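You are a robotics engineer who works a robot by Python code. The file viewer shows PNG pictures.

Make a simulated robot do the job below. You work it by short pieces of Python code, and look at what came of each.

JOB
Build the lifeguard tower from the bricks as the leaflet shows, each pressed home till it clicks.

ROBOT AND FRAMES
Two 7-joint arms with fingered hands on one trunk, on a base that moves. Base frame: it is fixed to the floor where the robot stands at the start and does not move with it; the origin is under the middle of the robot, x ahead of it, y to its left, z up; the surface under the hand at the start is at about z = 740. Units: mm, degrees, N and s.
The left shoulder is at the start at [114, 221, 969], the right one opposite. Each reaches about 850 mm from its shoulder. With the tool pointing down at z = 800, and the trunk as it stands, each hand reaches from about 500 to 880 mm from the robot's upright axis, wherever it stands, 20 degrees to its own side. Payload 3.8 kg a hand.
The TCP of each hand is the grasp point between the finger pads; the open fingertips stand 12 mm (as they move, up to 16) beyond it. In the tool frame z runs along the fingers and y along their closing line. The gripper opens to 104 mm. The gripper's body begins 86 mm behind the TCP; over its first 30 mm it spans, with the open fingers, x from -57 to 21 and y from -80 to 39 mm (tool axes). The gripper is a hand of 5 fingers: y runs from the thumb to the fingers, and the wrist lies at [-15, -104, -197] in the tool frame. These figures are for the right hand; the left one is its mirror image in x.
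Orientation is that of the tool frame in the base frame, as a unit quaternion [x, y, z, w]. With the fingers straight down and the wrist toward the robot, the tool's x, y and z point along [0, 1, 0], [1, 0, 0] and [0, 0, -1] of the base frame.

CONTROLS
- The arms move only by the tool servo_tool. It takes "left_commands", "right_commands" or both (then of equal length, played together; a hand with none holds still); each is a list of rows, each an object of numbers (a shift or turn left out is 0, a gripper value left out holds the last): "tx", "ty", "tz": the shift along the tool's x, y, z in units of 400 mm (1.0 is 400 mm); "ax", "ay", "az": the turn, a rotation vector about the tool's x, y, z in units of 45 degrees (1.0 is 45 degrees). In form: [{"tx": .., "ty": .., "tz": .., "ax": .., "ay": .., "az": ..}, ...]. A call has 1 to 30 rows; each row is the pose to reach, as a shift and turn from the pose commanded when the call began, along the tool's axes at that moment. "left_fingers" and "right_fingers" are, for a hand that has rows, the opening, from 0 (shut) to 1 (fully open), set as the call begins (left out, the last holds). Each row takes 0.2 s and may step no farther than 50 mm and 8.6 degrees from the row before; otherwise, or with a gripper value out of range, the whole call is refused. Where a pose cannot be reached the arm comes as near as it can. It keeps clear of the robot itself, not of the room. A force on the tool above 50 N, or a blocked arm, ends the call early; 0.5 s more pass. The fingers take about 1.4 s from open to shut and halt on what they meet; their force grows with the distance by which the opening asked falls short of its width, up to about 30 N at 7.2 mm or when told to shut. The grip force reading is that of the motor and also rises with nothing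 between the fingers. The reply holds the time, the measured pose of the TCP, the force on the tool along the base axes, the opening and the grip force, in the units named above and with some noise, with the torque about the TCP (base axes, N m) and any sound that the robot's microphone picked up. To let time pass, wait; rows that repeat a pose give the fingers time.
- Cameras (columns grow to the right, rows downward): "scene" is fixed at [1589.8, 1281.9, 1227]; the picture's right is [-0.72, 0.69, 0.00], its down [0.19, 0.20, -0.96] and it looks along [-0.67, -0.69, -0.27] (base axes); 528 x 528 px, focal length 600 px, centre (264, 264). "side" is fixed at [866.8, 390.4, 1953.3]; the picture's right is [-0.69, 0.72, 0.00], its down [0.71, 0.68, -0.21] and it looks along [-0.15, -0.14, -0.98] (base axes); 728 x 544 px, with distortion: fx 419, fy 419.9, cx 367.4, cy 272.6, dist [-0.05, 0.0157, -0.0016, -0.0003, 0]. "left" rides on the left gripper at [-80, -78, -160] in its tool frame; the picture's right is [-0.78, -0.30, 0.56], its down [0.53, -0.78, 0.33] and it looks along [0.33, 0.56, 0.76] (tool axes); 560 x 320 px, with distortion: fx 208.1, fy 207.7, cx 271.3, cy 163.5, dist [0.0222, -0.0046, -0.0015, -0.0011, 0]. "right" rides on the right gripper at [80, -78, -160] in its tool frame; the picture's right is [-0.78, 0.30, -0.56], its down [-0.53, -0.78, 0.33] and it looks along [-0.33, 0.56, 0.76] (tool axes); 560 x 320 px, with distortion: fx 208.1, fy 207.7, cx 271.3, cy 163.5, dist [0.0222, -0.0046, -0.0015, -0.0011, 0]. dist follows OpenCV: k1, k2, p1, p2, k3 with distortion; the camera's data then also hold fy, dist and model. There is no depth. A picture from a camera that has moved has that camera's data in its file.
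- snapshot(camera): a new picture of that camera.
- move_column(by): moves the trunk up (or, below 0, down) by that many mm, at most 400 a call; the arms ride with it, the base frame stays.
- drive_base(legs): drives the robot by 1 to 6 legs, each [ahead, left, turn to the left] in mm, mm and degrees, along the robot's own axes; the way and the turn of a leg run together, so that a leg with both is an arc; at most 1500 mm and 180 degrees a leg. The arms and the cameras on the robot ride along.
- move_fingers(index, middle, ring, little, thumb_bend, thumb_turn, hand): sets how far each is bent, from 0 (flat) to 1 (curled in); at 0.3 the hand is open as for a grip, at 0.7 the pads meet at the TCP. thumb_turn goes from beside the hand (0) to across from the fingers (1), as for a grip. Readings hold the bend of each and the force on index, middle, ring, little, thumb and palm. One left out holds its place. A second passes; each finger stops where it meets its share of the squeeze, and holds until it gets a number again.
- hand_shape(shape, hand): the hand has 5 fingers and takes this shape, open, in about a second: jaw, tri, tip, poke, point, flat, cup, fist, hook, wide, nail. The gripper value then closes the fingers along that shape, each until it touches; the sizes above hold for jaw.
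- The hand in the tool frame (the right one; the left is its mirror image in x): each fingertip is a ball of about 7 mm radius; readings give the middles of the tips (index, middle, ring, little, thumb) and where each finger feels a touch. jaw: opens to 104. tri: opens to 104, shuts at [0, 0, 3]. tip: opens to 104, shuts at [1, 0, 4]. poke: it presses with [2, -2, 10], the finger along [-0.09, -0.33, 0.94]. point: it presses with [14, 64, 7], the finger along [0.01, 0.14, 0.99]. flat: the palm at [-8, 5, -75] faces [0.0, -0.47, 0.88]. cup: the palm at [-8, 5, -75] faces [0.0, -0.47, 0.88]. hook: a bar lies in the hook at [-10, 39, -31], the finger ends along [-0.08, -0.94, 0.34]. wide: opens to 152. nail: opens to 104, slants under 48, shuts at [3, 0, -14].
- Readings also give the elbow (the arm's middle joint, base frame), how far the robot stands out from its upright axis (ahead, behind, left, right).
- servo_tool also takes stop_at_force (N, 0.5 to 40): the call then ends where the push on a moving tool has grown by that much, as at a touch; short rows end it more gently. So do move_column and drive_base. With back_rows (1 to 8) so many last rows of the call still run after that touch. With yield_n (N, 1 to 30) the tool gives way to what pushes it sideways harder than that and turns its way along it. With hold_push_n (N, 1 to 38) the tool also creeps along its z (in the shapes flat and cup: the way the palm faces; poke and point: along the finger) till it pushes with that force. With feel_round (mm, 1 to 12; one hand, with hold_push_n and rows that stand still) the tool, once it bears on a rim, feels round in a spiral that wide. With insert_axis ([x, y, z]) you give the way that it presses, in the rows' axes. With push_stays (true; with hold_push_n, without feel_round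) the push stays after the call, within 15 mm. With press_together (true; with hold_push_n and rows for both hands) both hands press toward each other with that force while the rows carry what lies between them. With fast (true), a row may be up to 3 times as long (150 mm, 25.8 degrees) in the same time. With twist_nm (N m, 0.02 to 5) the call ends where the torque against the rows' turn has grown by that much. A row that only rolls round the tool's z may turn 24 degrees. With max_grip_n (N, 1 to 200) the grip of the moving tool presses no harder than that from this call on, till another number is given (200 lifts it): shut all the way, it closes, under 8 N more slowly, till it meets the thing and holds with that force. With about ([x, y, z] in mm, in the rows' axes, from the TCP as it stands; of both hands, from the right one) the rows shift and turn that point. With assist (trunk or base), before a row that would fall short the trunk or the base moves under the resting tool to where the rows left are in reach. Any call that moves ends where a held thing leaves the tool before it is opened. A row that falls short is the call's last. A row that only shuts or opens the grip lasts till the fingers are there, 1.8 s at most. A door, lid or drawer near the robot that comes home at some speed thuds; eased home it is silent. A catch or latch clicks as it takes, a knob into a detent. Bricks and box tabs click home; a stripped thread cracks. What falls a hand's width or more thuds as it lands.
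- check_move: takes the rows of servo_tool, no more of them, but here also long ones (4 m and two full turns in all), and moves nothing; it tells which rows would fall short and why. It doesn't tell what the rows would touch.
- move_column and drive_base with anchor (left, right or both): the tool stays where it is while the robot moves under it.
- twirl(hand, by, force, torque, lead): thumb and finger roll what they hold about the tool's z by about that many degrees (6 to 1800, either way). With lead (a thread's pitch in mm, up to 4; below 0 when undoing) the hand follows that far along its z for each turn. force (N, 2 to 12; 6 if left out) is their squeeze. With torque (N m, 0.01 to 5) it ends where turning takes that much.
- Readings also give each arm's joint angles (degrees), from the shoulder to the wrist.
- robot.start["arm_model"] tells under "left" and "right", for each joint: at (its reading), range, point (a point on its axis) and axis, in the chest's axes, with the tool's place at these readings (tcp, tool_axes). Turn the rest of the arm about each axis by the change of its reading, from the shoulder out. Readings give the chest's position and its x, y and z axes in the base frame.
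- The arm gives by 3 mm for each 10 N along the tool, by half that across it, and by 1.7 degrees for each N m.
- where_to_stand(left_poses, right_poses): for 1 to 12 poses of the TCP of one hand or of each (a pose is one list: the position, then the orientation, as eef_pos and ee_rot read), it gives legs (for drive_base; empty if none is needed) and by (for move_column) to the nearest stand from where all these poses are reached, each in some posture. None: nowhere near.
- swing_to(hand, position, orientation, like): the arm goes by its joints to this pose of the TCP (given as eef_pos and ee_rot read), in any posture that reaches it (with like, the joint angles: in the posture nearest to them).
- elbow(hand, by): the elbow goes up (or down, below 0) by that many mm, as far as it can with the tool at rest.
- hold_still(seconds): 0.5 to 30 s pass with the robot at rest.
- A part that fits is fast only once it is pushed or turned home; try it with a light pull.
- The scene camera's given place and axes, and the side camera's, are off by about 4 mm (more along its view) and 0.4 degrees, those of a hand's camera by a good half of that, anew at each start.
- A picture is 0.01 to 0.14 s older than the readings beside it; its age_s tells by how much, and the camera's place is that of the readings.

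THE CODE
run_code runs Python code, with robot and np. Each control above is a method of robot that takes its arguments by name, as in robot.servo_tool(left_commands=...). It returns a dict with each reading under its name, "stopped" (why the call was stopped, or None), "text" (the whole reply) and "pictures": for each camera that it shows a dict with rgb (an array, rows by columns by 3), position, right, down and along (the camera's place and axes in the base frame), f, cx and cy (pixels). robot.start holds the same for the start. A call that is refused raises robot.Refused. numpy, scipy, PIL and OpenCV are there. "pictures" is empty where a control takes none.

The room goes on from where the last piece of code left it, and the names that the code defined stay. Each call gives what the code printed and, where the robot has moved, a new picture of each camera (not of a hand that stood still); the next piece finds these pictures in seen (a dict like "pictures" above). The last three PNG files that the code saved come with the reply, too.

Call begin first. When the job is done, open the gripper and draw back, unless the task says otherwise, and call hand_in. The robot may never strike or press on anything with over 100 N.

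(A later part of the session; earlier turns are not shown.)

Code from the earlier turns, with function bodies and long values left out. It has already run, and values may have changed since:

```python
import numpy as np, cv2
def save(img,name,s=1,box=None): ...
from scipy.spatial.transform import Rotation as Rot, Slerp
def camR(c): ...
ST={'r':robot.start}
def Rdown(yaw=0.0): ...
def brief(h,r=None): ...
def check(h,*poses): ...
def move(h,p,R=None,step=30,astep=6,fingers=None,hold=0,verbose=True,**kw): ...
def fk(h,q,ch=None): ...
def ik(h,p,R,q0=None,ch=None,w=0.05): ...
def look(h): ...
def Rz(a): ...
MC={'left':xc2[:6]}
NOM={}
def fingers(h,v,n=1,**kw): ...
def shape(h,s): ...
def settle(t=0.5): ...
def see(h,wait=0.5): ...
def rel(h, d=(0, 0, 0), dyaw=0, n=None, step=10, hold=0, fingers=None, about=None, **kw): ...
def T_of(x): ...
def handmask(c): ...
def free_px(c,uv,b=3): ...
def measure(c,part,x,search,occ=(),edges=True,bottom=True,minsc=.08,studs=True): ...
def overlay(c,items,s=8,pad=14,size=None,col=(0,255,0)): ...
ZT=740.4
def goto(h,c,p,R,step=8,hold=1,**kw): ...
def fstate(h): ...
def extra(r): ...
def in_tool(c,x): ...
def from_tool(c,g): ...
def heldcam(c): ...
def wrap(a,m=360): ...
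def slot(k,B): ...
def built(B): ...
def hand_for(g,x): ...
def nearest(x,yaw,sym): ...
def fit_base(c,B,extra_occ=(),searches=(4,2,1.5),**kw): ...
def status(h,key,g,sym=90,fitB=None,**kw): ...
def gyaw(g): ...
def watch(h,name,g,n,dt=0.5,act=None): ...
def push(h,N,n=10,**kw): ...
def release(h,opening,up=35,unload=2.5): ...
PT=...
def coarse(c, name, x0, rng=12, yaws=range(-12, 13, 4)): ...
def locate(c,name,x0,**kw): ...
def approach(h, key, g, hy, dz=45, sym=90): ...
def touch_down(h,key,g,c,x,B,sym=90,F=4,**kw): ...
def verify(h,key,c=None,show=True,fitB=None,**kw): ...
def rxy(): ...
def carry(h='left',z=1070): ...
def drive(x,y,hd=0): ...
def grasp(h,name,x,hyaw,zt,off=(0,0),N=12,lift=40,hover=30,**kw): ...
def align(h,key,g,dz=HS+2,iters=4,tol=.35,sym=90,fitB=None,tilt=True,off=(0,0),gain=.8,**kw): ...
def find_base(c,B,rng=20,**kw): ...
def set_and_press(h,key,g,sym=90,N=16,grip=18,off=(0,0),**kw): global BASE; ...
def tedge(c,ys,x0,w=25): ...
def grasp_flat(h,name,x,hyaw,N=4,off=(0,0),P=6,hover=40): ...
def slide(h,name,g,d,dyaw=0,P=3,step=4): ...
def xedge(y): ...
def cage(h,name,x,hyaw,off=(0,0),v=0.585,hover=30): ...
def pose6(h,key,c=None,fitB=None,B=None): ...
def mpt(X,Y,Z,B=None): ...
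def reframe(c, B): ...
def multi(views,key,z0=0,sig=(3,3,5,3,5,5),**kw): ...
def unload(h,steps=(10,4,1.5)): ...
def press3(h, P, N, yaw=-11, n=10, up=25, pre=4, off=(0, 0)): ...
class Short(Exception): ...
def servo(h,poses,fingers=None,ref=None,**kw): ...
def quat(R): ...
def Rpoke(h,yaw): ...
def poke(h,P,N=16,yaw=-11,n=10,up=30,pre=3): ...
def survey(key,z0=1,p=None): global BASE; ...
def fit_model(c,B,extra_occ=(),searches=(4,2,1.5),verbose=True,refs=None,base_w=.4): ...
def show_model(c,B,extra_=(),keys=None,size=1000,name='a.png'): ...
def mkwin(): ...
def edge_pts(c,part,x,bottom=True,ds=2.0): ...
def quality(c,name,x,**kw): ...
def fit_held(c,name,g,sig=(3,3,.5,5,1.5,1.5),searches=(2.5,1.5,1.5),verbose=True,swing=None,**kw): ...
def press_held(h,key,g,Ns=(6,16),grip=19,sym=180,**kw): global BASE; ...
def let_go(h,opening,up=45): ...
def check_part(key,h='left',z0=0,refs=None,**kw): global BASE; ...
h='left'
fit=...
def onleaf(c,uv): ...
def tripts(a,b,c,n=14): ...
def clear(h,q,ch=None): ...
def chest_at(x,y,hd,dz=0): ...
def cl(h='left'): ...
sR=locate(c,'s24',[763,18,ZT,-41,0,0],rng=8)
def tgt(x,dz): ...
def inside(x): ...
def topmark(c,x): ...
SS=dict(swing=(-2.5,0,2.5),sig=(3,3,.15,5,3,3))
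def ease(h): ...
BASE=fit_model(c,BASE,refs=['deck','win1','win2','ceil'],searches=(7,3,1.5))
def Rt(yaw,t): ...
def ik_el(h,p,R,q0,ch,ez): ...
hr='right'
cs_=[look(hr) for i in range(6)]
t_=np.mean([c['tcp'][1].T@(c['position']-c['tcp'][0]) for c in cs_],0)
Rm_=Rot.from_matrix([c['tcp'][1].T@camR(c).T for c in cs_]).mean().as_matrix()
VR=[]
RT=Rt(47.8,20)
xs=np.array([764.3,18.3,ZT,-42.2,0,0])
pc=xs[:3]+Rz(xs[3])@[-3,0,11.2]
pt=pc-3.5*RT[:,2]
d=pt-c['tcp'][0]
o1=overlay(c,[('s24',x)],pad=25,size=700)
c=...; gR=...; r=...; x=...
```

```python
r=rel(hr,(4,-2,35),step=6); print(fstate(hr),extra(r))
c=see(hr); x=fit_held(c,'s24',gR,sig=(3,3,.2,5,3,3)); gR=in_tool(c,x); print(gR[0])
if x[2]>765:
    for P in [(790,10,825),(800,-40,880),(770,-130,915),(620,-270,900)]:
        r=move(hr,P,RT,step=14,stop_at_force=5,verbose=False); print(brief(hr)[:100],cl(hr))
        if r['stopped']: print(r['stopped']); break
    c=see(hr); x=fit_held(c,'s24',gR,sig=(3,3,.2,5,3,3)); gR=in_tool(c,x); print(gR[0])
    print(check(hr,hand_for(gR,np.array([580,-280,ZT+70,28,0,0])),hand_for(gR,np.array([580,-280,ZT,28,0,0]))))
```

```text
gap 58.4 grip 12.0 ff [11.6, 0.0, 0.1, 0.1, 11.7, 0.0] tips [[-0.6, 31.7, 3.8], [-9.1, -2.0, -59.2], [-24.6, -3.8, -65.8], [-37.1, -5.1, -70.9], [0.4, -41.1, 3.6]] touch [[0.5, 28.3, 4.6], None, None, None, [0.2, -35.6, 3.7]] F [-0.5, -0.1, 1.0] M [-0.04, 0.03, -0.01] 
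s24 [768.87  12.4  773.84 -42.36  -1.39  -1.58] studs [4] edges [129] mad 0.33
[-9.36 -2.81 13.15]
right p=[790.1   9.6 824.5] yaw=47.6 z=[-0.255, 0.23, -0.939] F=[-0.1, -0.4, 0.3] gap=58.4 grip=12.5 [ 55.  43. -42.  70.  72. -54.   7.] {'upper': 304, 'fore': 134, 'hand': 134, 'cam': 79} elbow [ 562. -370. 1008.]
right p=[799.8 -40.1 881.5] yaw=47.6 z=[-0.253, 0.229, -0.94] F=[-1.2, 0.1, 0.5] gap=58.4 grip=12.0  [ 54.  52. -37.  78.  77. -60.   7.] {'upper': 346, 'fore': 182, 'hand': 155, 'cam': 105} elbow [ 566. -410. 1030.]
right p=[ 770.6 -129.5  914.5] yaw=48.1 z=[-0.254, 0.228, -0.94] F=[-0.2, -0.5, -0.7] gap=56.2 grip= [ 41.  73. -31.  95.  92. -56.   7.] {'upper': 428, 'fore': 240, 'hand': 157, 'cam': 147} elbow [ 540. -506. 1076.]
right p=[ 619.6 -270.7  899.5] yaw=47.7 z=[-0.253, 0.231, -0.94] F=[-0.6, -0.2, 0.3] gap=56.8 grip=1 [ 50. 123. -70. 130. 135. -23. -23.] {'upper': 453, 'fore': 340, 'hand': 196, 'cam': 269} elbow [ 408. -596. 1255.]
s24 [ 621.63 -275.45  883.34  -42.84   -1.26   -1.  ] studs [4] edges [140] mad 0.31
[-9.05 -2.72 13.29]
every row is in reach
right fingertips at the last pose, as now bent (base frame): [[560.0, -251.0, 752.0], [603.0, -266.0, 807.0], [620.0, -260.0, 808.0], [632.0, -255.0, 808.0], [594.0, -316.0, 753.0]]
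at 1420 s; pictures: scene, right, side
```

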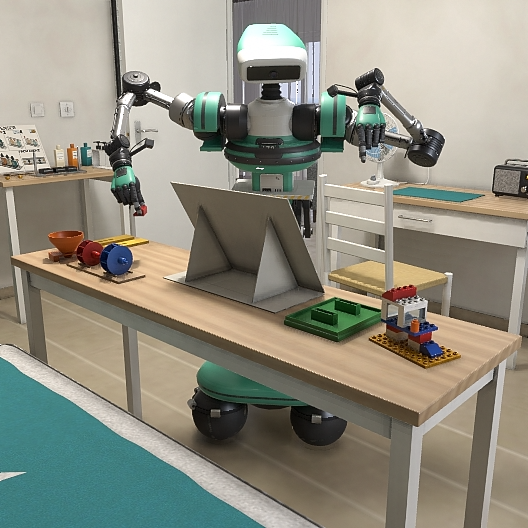

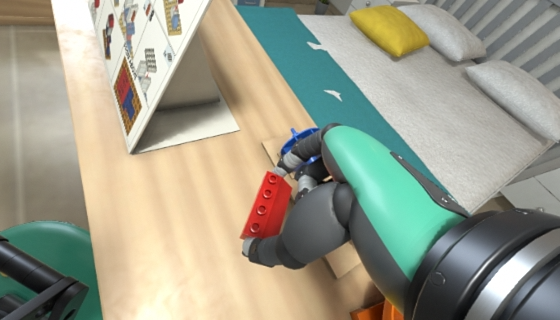

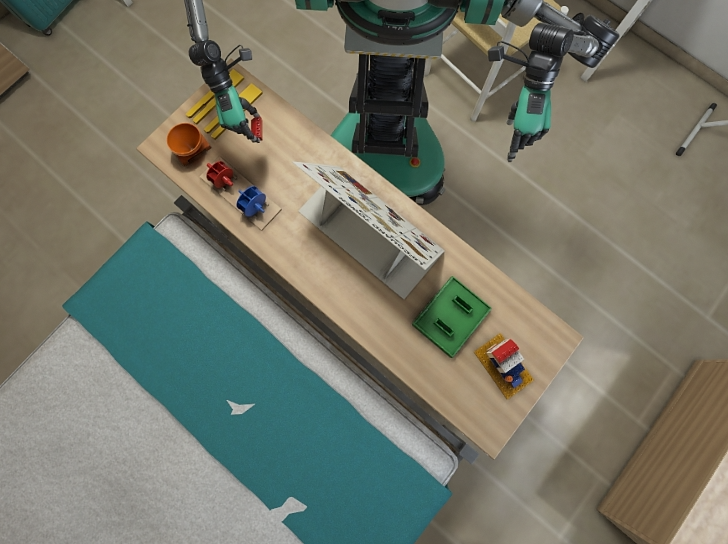

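```python
for P,yw in [((610,-265,870),70),((595,-270,845),95),((580,-280,815),118)]:
    r=move(hr,P,Rt(yw,20),step=14,astep=4,stop_at_force=5,verbose=False); print(brief(hr)[:100],cl(hr),np.round(fk(hr,ST['r'][hr+'_joint angles'])[2][5]))
    if r['stopped']: print(r['stopped']); break
else:
    r=move(hr,(580,-280,763),Rt(118,20),step=8,hold=1,stop_at_force=4); print(cl(hr))
    c=see(hr); x=fit_held(c,'s24',gR,sig=(3,3,.2,5,3,3))
    r=rel(hr,(0,0,-11),step=.7,stop_at_force=2.5); print(brief(hr)[:120])
    if r['stopped']:
        r=fingers(hr,0.8,4); print(fstate(hr)); rel(hr,(0,0,50),step=6,stop_at_force=4)
        c=see(hr); x[2]=ZT; x[4:]=0; sR=locate(c,'s24',x,rng=7); save(overlay(c,[('s24',sR)],pad=30,size=700),'a.png')
```

```text
right p=[ 609.5 -264.3  870.6] yaw=69.9 z=[-0.321, 0.119, -0.94] F=[0.1, -0.5, 0.1] gap=56.8 grip=11 [ 56. 112. -75. 121. 137. -39. -44.] {'upper': 453, 'fore': 322, 'hand': 189, 'cam': 273} elbow [ 444. -595. 1206.] [ 650. -391. 1050.]
right p=[ 595.5 -270.3  845.3] yaw=95.1 z=[-0.338, -0.029, -0.941] F=[0.2, -0.3, -0.5] gap=56.8 grip [ 57. 101. -75. 112. 135. -56. -62.] {'upper': 453, 'fore': 297, 'hand': 193, 'cam': 263} elbow [ 480. -578. 1172.] [ 685. -367. 1024.]
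right p=[ 579.8 -279.   815.1] yaw=117.7 z=[-0.304, -0.156, -0.94] F=[-0.2, 0.7, -0.9] gap=56.8 grip [ 56.  92. -74. 106. 129. -69. -75.] {'upper': 452, 'fore': 268, 'hand': 202, 'cam': 243} elbow [ 507. -557. 1141.] [ 702. -335.  994.]
right p=[ 580.2 -280.5  762. ] yaw=118.3 z=[-0.298, -0.166, -0.94] F=[0.1, 0.0, -0.6] gap=56.8 grip=11.7 stop=None
[ 52.  87. -76. 100. 127. -65. -79.] {'upper': 449, 'fore': 270, 'hand': 207, 'cam': 246} elbow [ 519. -543. 1119.]
s24 [ 585.52 -280.56  745.99   28.42    0.32   -1.15] studs [4] edges [146] mad 0.3
right p=[ 580.  -280.   755.2] yaw=118.3 z=[-0.298, -0.164, -0.94] F=[0.6, 0.0, 0.7] gap=57.3 grip=11.6 stop=stopped in 
gap 83.6 grip 0.1 ff [0.0, 0.0, 0.0, 0.1, 0.0, 0.0] tips [[0.1, 48.9, 3.7], [-8.7, -4.9, -47.4], [-25.7, -7.6, -55.0], [-36.2, -8.6, -60.1], [-0.4, -50.4, 2.5]] touch None F [0.2, -0.2, -0.6] M [-0.02, -0.02, 0.03]
s24 [ 584.99 -282.4   740.4    28.45   -0.     -0.  ] studs [4] edges [145] mad 0.3
at 1436 s; pictures: scene, right, side, a.png
```

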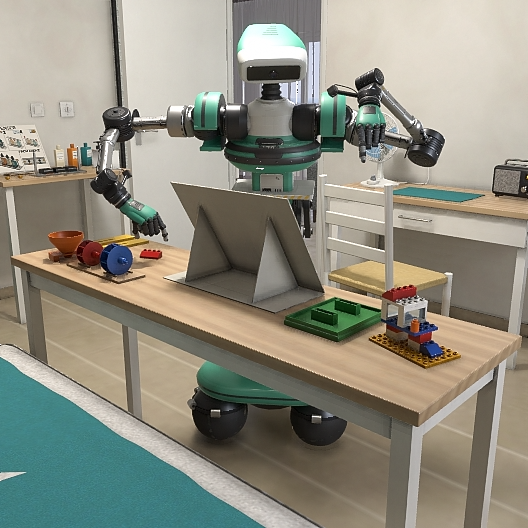

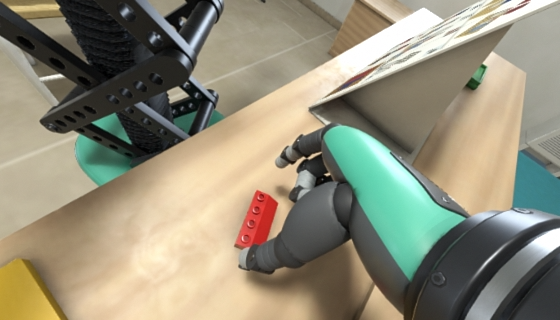

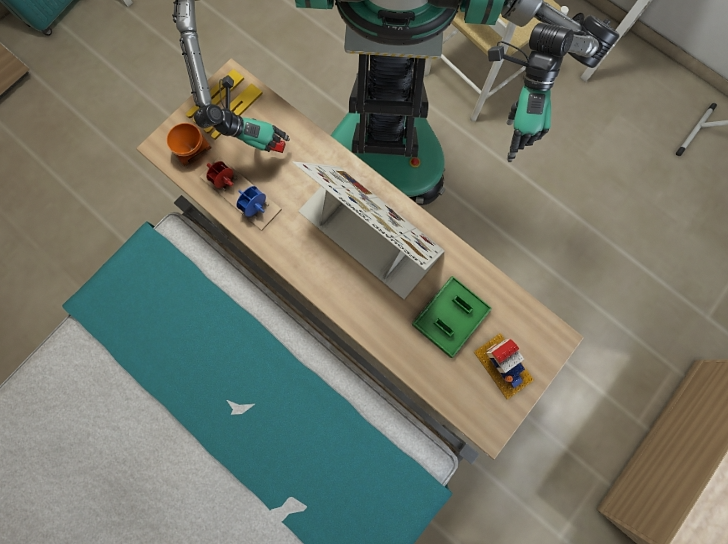

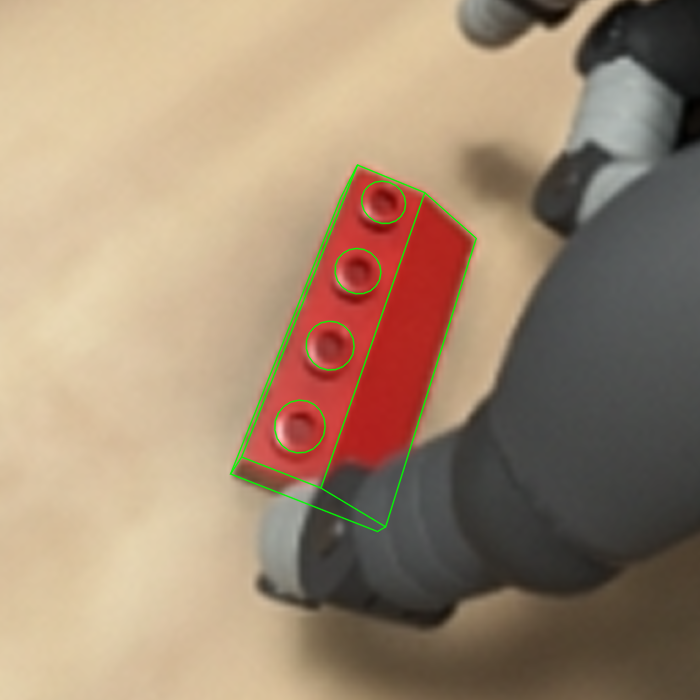

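```python
move(hr,(600,-270,930),Rt(95,10),step=20,astep=4,verbose=False,stop_at_force=6)
move(hr,(690,-230,1090),Rdown(45),step=20,astep=4,verbose=False,stop_at_force=6); print(brief(hr),cl(hr))
b=rxy(); drive(100,b[1]-20,0)
drive(45,-430,0)
print(brief(hr),cl(hr)); print(brief(h),cl(h))
print(check(h,([570,-280,900],Rdown(-50)),([585,-282,755],Rdown(-61.6))))
q,e=ik(h,np.array([585,-282,755.]),Rdown(-61.6)); print(np.round(q),e,clear(h,q))
```

```text
right p=[ 691.2 -229.1 1087.8] yaw=45.1 z=[0.002, -0.005, -1.0] F=[-0.2, 0.5, 0.4] gap=83.6 grip=0.0 stop=None [ 45. 117. -23. 122. 107. -57.  16.] {'upper': 453, 'fore': 372, 'hand': 185, 'cam': 298} elbow [ 436. -580. 1260.]
at [  93.1 -222.     0.6] None 
at [  48.6 -430.5   -0.2] None 
right p=[ 467.1 -811.  1088.9] yaw=5.3 z=[-0.004, -0.004, -1.0] F=[0.1, 0.2, -0.4] gap=83.6 grip=0.0 stop=None [ 45. 117. -23. 122. 107. -57.  16.] {'upper': 790, 'fore': 859, 'hand': 762, 'cam': 755} elbow [  45. -915. 1261.]
left p=[ 468.7 -144.5 1071.5] yaw=-0.2 z=[-0.004, -0.001, -1.0] F=[0.2, 0.6, -0.1] gap=81.0 grip=0.1 stop=None [  41.   69.   -2.  133.   70. -100.   41.] {'upper': 430, 'fore': 390, 'hand': 201, 'cam': 338} elbow [ 181.   65. 1072.]
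every row is in reach
left fingertips at the last pose, as now bent (base frame): [[608.0, -324.0, 751.0], [592.0, -274.0, 802.0], [604.0, -264.0, 810.0], [613.0, -257.0, 816.0], [563.0, -240.0, 752.0]]
[ 37.  34. -33.  87.  65. -66. -39.] 0.001354159660853644 {'upper': 316, 'fore': 122, 'hand': 122, 'cam': 136}
at 1455 s; pictures: scene, right, left, side
```

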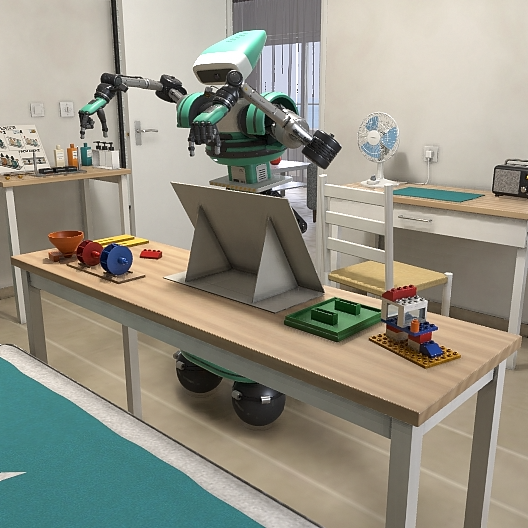

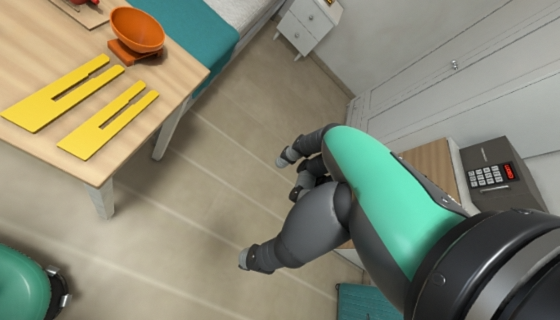

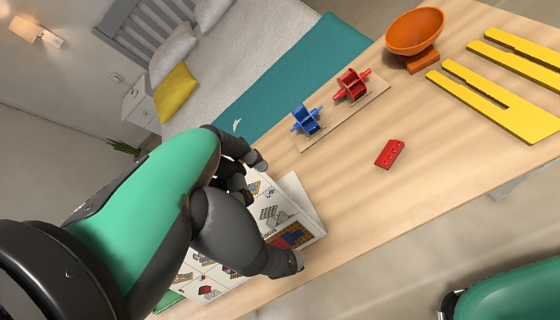

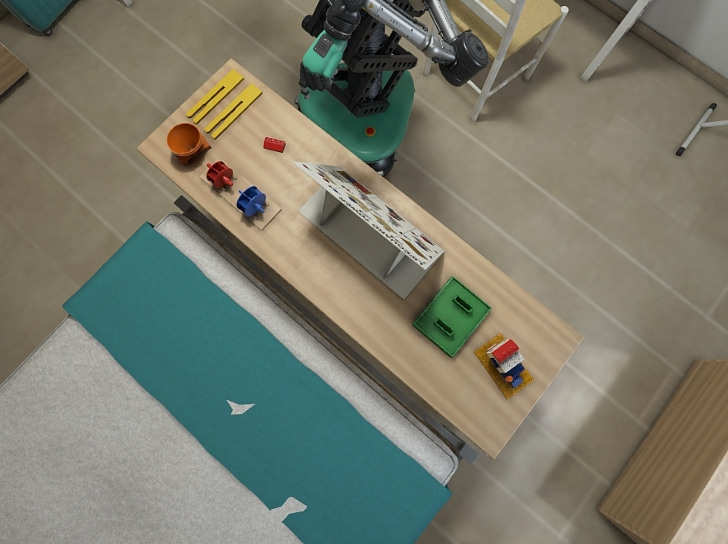

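```python
move(h,[530,-270,960],Rdown(-35),step=20,verbose=False,stop_at_force=6); print(cl())
move(h,[583,-283,805],Rdown(-61.6),step=15,hold=1,stop_at_force=5); print(cl())
c=see(h); sR=locate(c,'s24',sR,rng=7)
g=grasp(h,'s24',sR,-90,14.5,off=(-1.0,0),N=12,lift=40,hover=28); print(cl())
```

```text
[ 46.  49. -28. 122.  61. -84.  13.] {'upper': 344, 'fore': 276, 'hand': 209, 'cam': 246} elbow [ 244.    4. 1004.]
left p=[ 583.4 -283.8  804.8] yaw=-61.6 z=[-0.001, -0.002, -1.0] F=[0.3, 0.2, -0.5] gap=81.0 grip=0.1 stop=None
[ 43.  39. -37.  93.  70. -68. -33.] {'upper': 318, 'fore': 139, 'hand': 139, 'cam': 146} elbow [254. -38. 965.]
s24 [ 584.97 -283.6   740.4    28.8     0.      0.  ] studs [4] edges [169] mad 0.31
s24 [ 585.21 -283.53  740.4    28.8     0.      0.  ] studs [4] edges [160] mad 0.19
 off [-0.54  0.18  0.92]
 off [ 0.29 -0.47  0.08]
gap 59.5 grip 11.9 ff [11.5, 0.1, 0.0, 0.1, 11.5, 0.1] tips [[-0.1, 37.1, 4.2], [9.5, -1.9, -59.5], [24.9, -5.3, -65.4], [36.7, -5.6, -70.6], [-0.3, -35.6, 3.4]] touch [[0.2, 32.9, 4.7], None, None, None, [-0.5, -31.4, 3.5]] F [-0.2, -0.4, -1.1] M [0.03, -0.02, -0.01] 
s24 [ 586.68 -283.96  740.4    29.14    0.54    0.02] studs [4] edges [135] mad 0.21
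gripped [ 1.13  1.09 14.47]

s24 [ 586.48 -284.16  780.69   29.02    0.54    0.13] studs [4] edges [134] mad 0.3
lifted [ 1.13  1.08 14.49] gap 59.5 grip 11.3 ff [11.3, 0.0, 0.0, 0.0, 11.3, 0.0] tips [[-0.1, 37.1, 4.2], [9.5, -1.9, -59.5], [24.9, -5.3, -65.4], [36.7, -5.6, -70.6], [-0.3, -35.6, 3.4]] touch [[0.2, 32.9, 3.8], None, None, None, [-0.4, -30.9, 3.3]] F [0.1, -0.8, -0.3] M [0.0, -0.02, 0.0]
[ 42.  39. -37.  92.  69. -67. -34.] {'upper': 318, 'fore': 135, 'hand': 135, 'cam': 143} elbow [252. -40. 961.]
at 1481 s; pictures: scene, left, side, a.png
```

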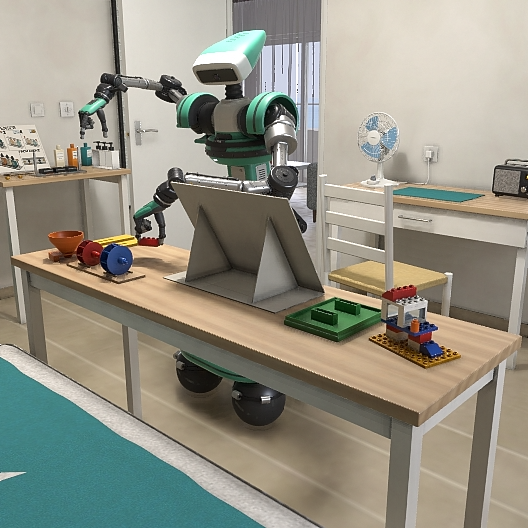

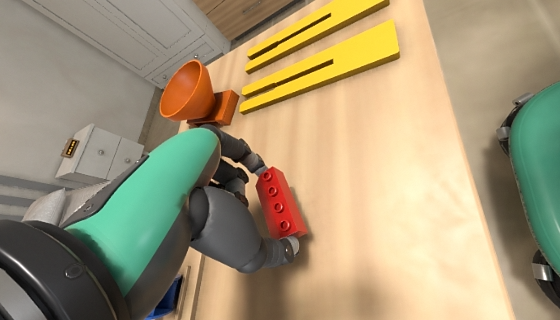

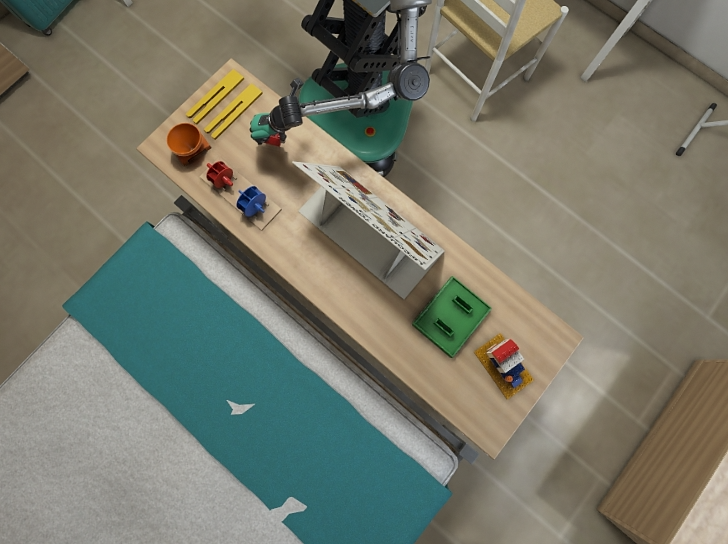

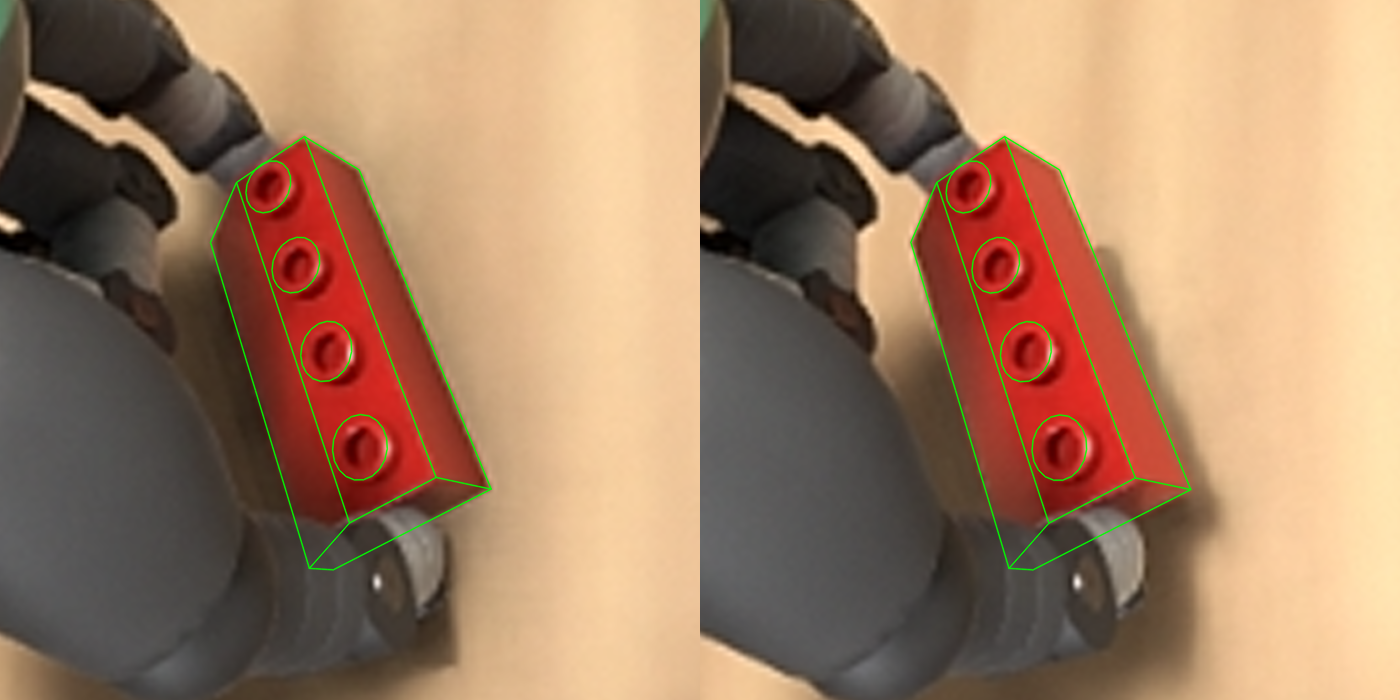

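```python
move(h,[540,-275,960],Rdown(-35),step=18,astep=4,verbose=False,stop_at_force=6)
move(h,[505,-170,1075],Rdown(-8),step=18,astep=4,verbose=False,stop_at_force=6); print(cl(),fstate(h))
drive(45,450,0); print(brief(h),cl())
move(h,[600,690,960],Rdown(-12.5),step=18,verbose=False,stop_at_force=6)
r=approach(h,'roof2',g,-12.5,dz=55,sym=360); print(cl())
c=see(h); x=fit_held(c,'s24',g,**SS); g=in_tool(c,x); print(g[0])
BASE=fit_model(c,BASE,[(PT['s24'],x)],searches=(6,2.5,1.5))
show_model(c,BASE,[('s24',x)],keys=['ceil','roof1'])
```

```text
[  53.   60.  -13.  126.   67. -101.   33.] {'upper': 382, 'fore': 359, 'hand': 184, 'cam': 315} elbow [ 229.   40. 1057.] gap 58.6 grip 12.1 ff [11.5, 0.0, 0.0, 0.0, 11.5, 0.0] tips [[-0.1, 37.1, 4.2], [9.5, -1.9, -59.5], [24.8, -4.0, -64.9], [36.7, -5.6, -70.6], [-0.3, -35.6, 3.4]] touch [[0.3, 32.8, 3.3], None, None, None, [-0.6, -31.1, 3.3]] F [-0.2, -0.2, 0.4] M [-0.01, 0.03, 0.03]
at [ 40.7 450.4   0.5] None 
left p=[ 496.1  714.4 1074.6] yaw=-7.7 z=[-0.003, 0.0, -1.0] F=[-1.1, 0.4, -0.3] gap=58.6 grip=11.8 stop=None [  53.   60.  -13.  126.   67. -101.   33.] {'upper': 626, 'fore': 531, 'hand': 396, 'cam': 435} elbow [ 216.  919. 1058.]
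left p=[599.8 669.1 906.3] yaw=-12.9 z=[0.006, -0.008, -1.0] F=[0.1, 0.2, 0.0] gap=58.6 grip=11.9 stop=None
[ 45.  46. -30. 108.  46. -78.  23.] {'upper': 609, 'fore': 396, 'hand': 329, 'cam': 296} elbow [236. 873. 991.]
s24 [601.23 669.78 891.98  76.92   0.22  -0.21] quality 122.9
[ 1.39  0.88 14.55]
model [603.69 682.37 740.36  77.44   0.03   0.04] [16, 1, 0, 0, 5, 4] [0, 30, 27, 36, 26, 114] mad 0.36
at 1511 s; pictures: scene, right, left, side, a.png
```

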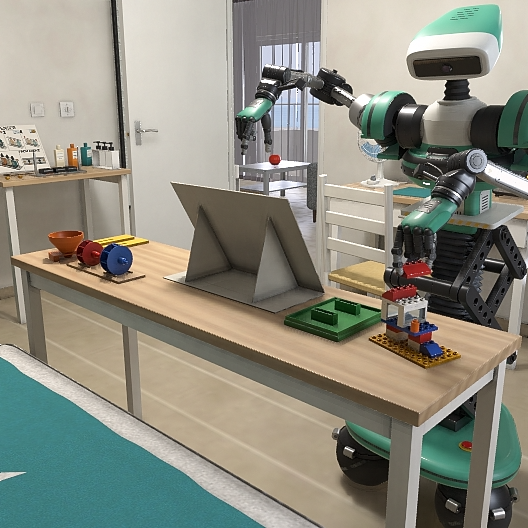

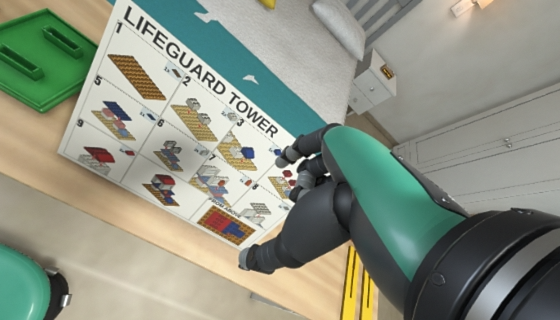

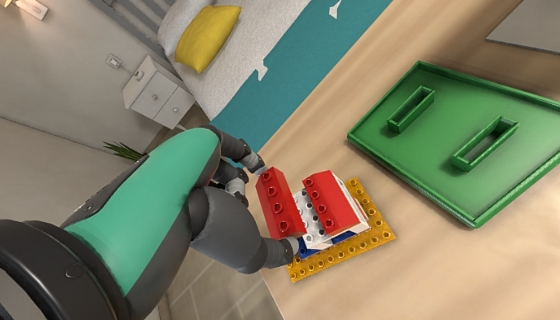

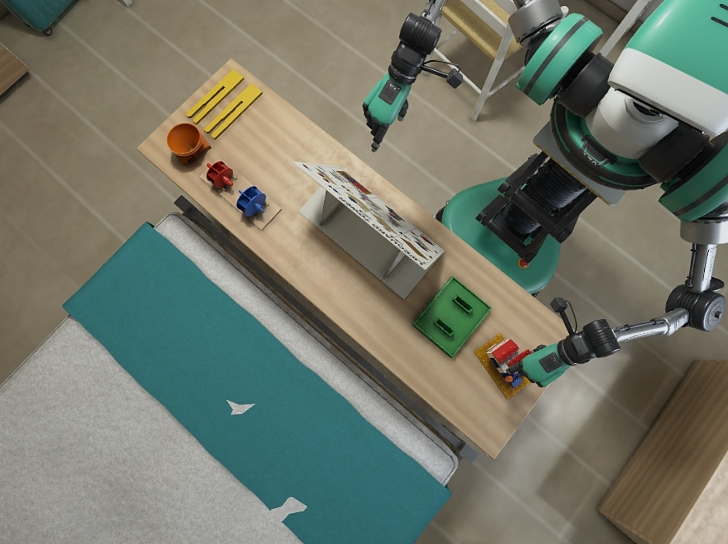

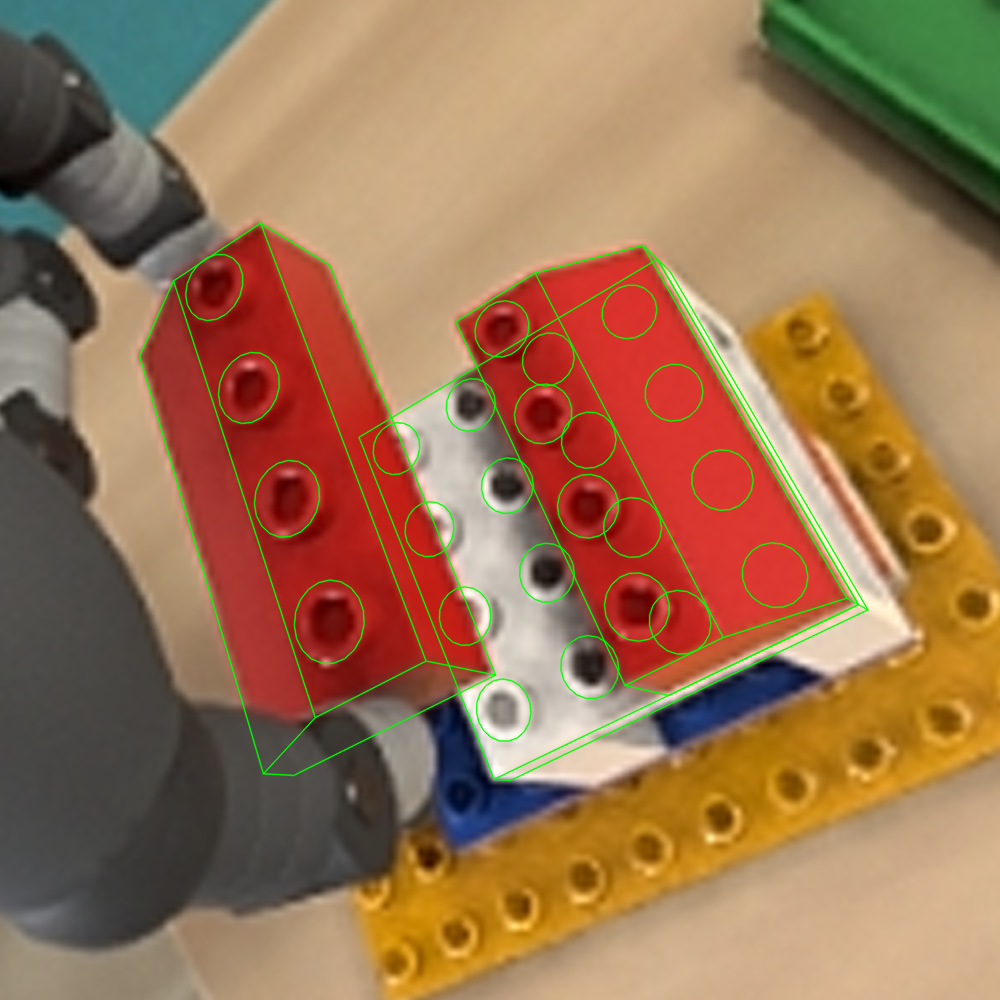

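```python
c,x,B,g=align(h,'roof2',g,dz=28,iters=2,tol=.6,sym=360,off=(3.5,0),fitB=fit_model,**SS); BASE=B
c,x,B,g=align(h,'roof2',g,dz=7.2,iters=2,tol=.6,sym=360,off=(3.5,0),fitB=fit_model,**SS); BASE=B
SO=dict(swing=(-2.5,0,2.5),sig=(3,3,.15,5,3,3),occ=[(PT['s24'],slot('roof1',B))])
c,x,B,g=align(h,'roof2',g,dz=7,iters=2,tol=.4,sym=360,off=(1.5,0),fitB=fit_model,**SO); BASE=B
save(overlay(c,[('s24',x),('s24',slot('roof1',B))],pad=15,size=1000),'a.png'); print(fstate(h))
```

```text
err [ 0.27 -0.38 55.52 -0.47  0.14 -0.29] in tool [ 1.4   0.94 14.6 ] B [603.69 682.35 740.42  77.42]
err [ 0.01  0.11 27.24 -0.07 -0.09  0.05] in tool [ 0.66  1.29 14.71] B [604.13 682.72 740.36  77.46]
err [ 0.1   0.16 27.17 -0.13 -0.07  0.02] in tool [ 0.68  1.32 14.77] B [604.08 682.68 740.37  77.49]
err [-0.33 -0.9   7.23 -0.04 -0.11 -0.09] in tool [ 0.58  1.31 14.76] B [603.89 682.73 740.94  77.44]
err [-0.07  0.44  7.72  0.06  0.23 -0.08] in tool [ 0.75  1.31 14.77] B [603.84 682.45 740.9   77.48]
err [ 0.3   2.27  7.71  0.1   0.06 -0.06] in tool [ 0.66  1.28 14.75] B [603.86 682.27 740.91  77.37]
err [-0.23 -0.05  6.87  0.01  0.08 -0.04] in tool [ 0.68  1.27 14.74] B [603.62 682.15 740.63  77.43]
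gap 59.4 grip 12.5 ff [10.6, 0.0, 0.0, 0.1, 10.7, 0.0] tips [[-0.1, 37.1, 4.2], [9.5, -1.9, -59.5], [24.8, -4.0, -64.9], [36.7, -5.6, -70.6], [-0.3, -35.6, 3.4]] touch [[-0.1, 33.6, 4.6], None, None, None, [-0.2, -30.8, 2.8]] F [0.0, -0.5, -0.2] M [-0.02, -0.02, -0.01]
at 1519 s; pictures: scene, left, side, a.png
```

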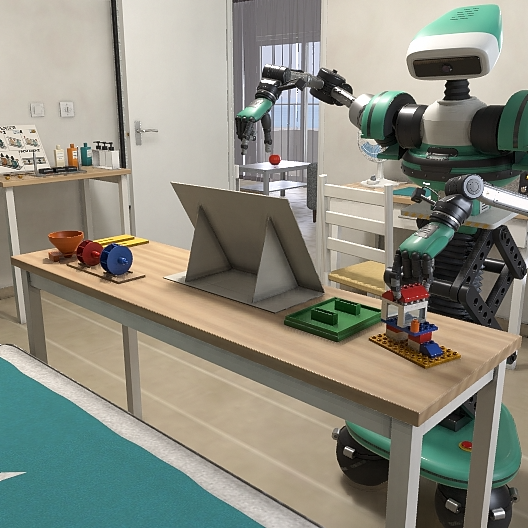

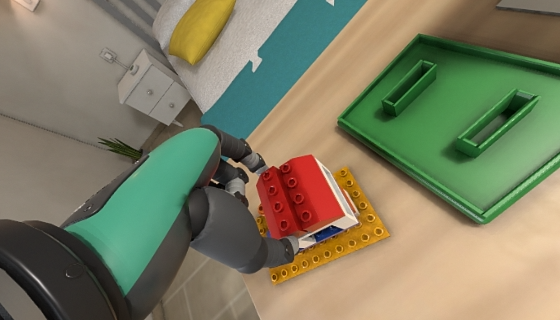

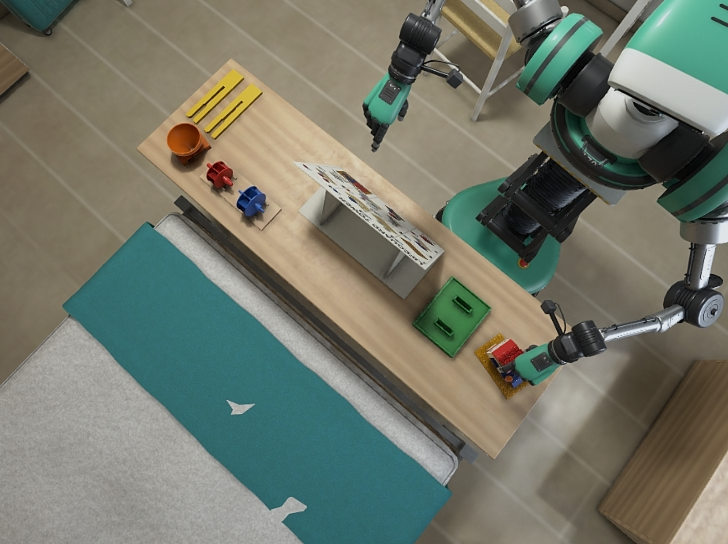

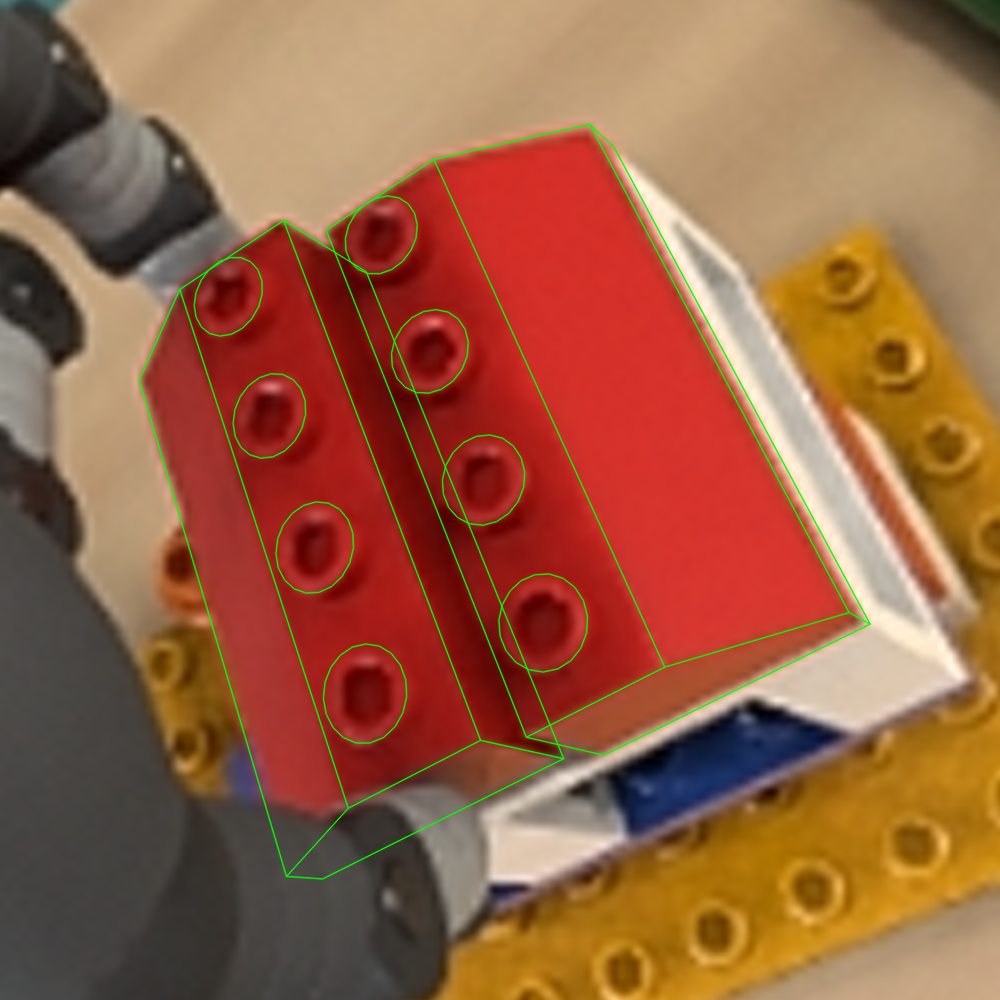

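```python
c,x,B,g=align(h,'roof2',g,dz=6.5,iters=4,tol=.3,sym=360,off=(0.25,0),fitB=fit_model,**SO); BASE=B
o=touch_down(h,'roof2',g,c,x,B,sym=360,F=2.5,fitB=fit_model,**SO)
if o: c,x,B,g=o; BASE=B
print(fstate(h))
save(overlay(c,[('s24',x),('s24',slot('roof1',B))],pad=15,size=1000),'a.png')
```

```text
err [ 0.12  1.17  6.89 -0.09  0.07 -0.08] in tool [ 0.67  1.31 14.73] B [603.62 682.06 740.67  77.43]
err [-0.74  0.56  6.74  0.14  0.52  0.22] in tool [ 0.8   1.05 14.65] B [603.53 682.3  740.85  77.47]
err [-0.21  0.62  6.02  0.98 -0.1   0.26] in tool [ 0.33  1.19 14.63] B [603.59 681.86 740.87  77.72]
err [ 0.84  0.24  6.75  0.21 -1.11  0.19] in tool [ 0.31  1.06 14.62] B [603.48 681.2  741.09  77.89]
err [ 0.16  0.96  6.73 -1.62  0.85 -0.06] in tool [ 1.26  1.05 14.61] B [603.35 680.81 740.86  77.99]
NOT ALIGNED
gap 57.2 grip 12.3 ff [11.3, 0.0, 0.0, 0.1, 11.4, 0.0] tips [[-0.1, 37.1, 4.2], [9.5, -1.9, -59.5], [24.8, -4.0, -64.9], [36.7, -5.6, -70.6], [0.4, -36.4, 3.0]] touch [[0.3, 31.6, 4.2], None, None, None, [0.5, -31.2, 2.9]] F [-0.1, 0.5, -0.8] M [-0.01, -0.02, 0.0]
at 1524 s; pictures: scene, side, a.png
```

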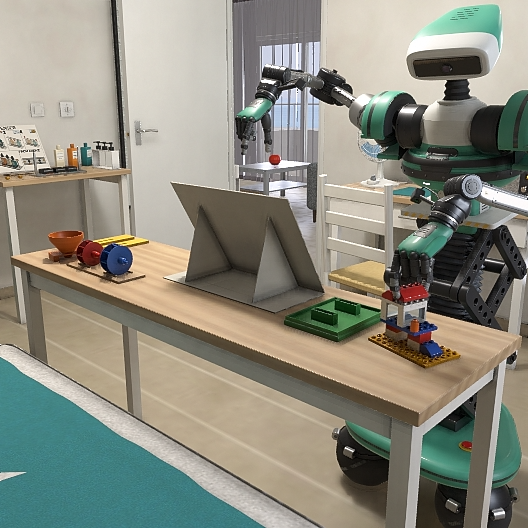

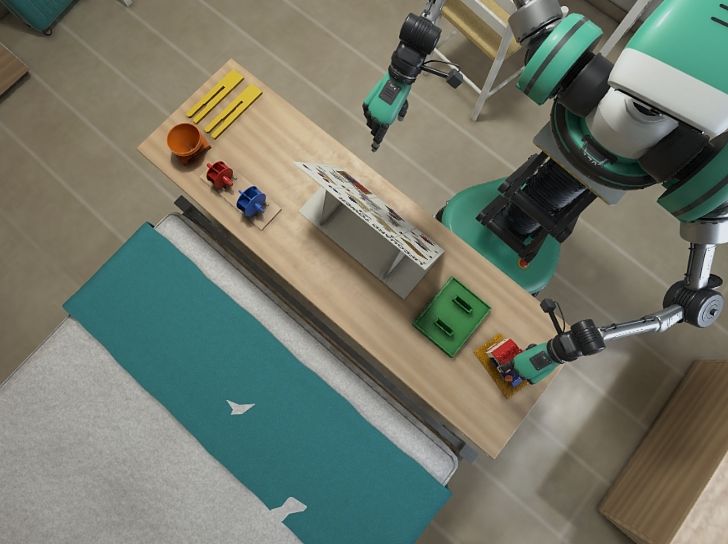

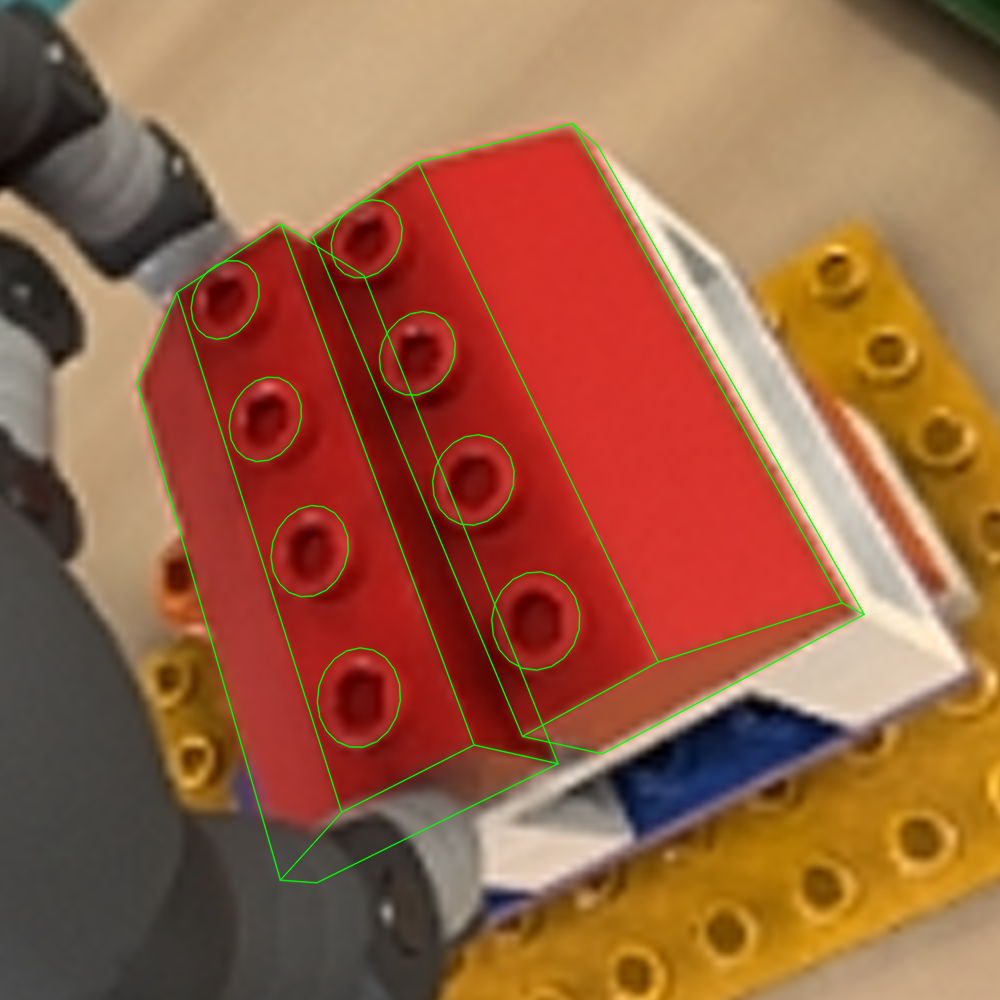

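```python
c,x,B,g=align(h,'roof2',g,dz=6.5,iters=3,tol=.4,sym=360,off=(0.85,0),tilt=False,fitB=fit_model,**SO); BASE=B
e=x-nearest(slot('roof2',B),x[3],360); em=Rz(-B[3])@e[:3]; print('model frame err',em,wrap(e[3]))
if abs(em[1])<.6 and em[0]<1.3 and abs(wrap(e[3]))<1:
    r=rel(h,(0,0,-(e[2]+2)),step=.6,stop_at_force=2.5); print(brief(h)[:110],extra(r)[:50])
    c,x,B,g=status(h,'roof2',g,sym=360,fitB=fit_model,**SO); BASE=B
print(fstate(h))
save(overlay(c,[('s24',x),('s24',slot('roof1',B))],pad=15,size=1000),'a.png')
```

```text
err [-0.02  0.43  6.73 -1.58  0.86  0.01] in tool [ 1.31  1.04 14.64] B [603.39 680.82 740.73  77.94]
err [ 0.27  0.34  6.24 -0.32  0.88 -0.18] in tool [ 1.31  1.2  14.68] B [603.31 681.08 740.97  78.  ]
err [ 0.09  0.04  6.33  0.24  0.88 -0.16] in tool [ 1.2   1.13 14.65] B [603.89 680.71 740.28  78.04]
model frame err [ 0.91 -0.07  6.33] 0.2413721578674881
left p=[596.9 664.7 853. ] yaw=-11.3 z=[0.012, 0.005, -1.0] F=[-0.3, 0.6, 1.5] gap=57.1 grip=12.2 stop=stopped stopped in row 11 (left hand): the force on the to
err [ 0.8   0.88  2.22 -0.23  1.05 -0.15] in tool [ 1.34  1.11 14.66] B [601.26 680.43 740.67  78.64] tcp [597.64 664.34 853.51] F [0.5, 0.2, 0.6]
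gap 57.1 grip 11.9 ff [11.4, 0.0, 0.1, 0.0, 11.7, 0.0] tips [[0.6, 35.6, 3.5], [9.5, -1.9, -59.5], [24.8, -4.0, -64.9], [36.7, -5.6, -70.6], [0.4, -36.4, 3.0]] touch [[-0.3, 31.9, 4.1], None, None, None, [0.0, -30.9, 3.2]] F [0.5, 0.2, 0.6] M [-0.06, 0.0, -0.02]
at 1530 s; pictures: scene, left, side, a.png
```

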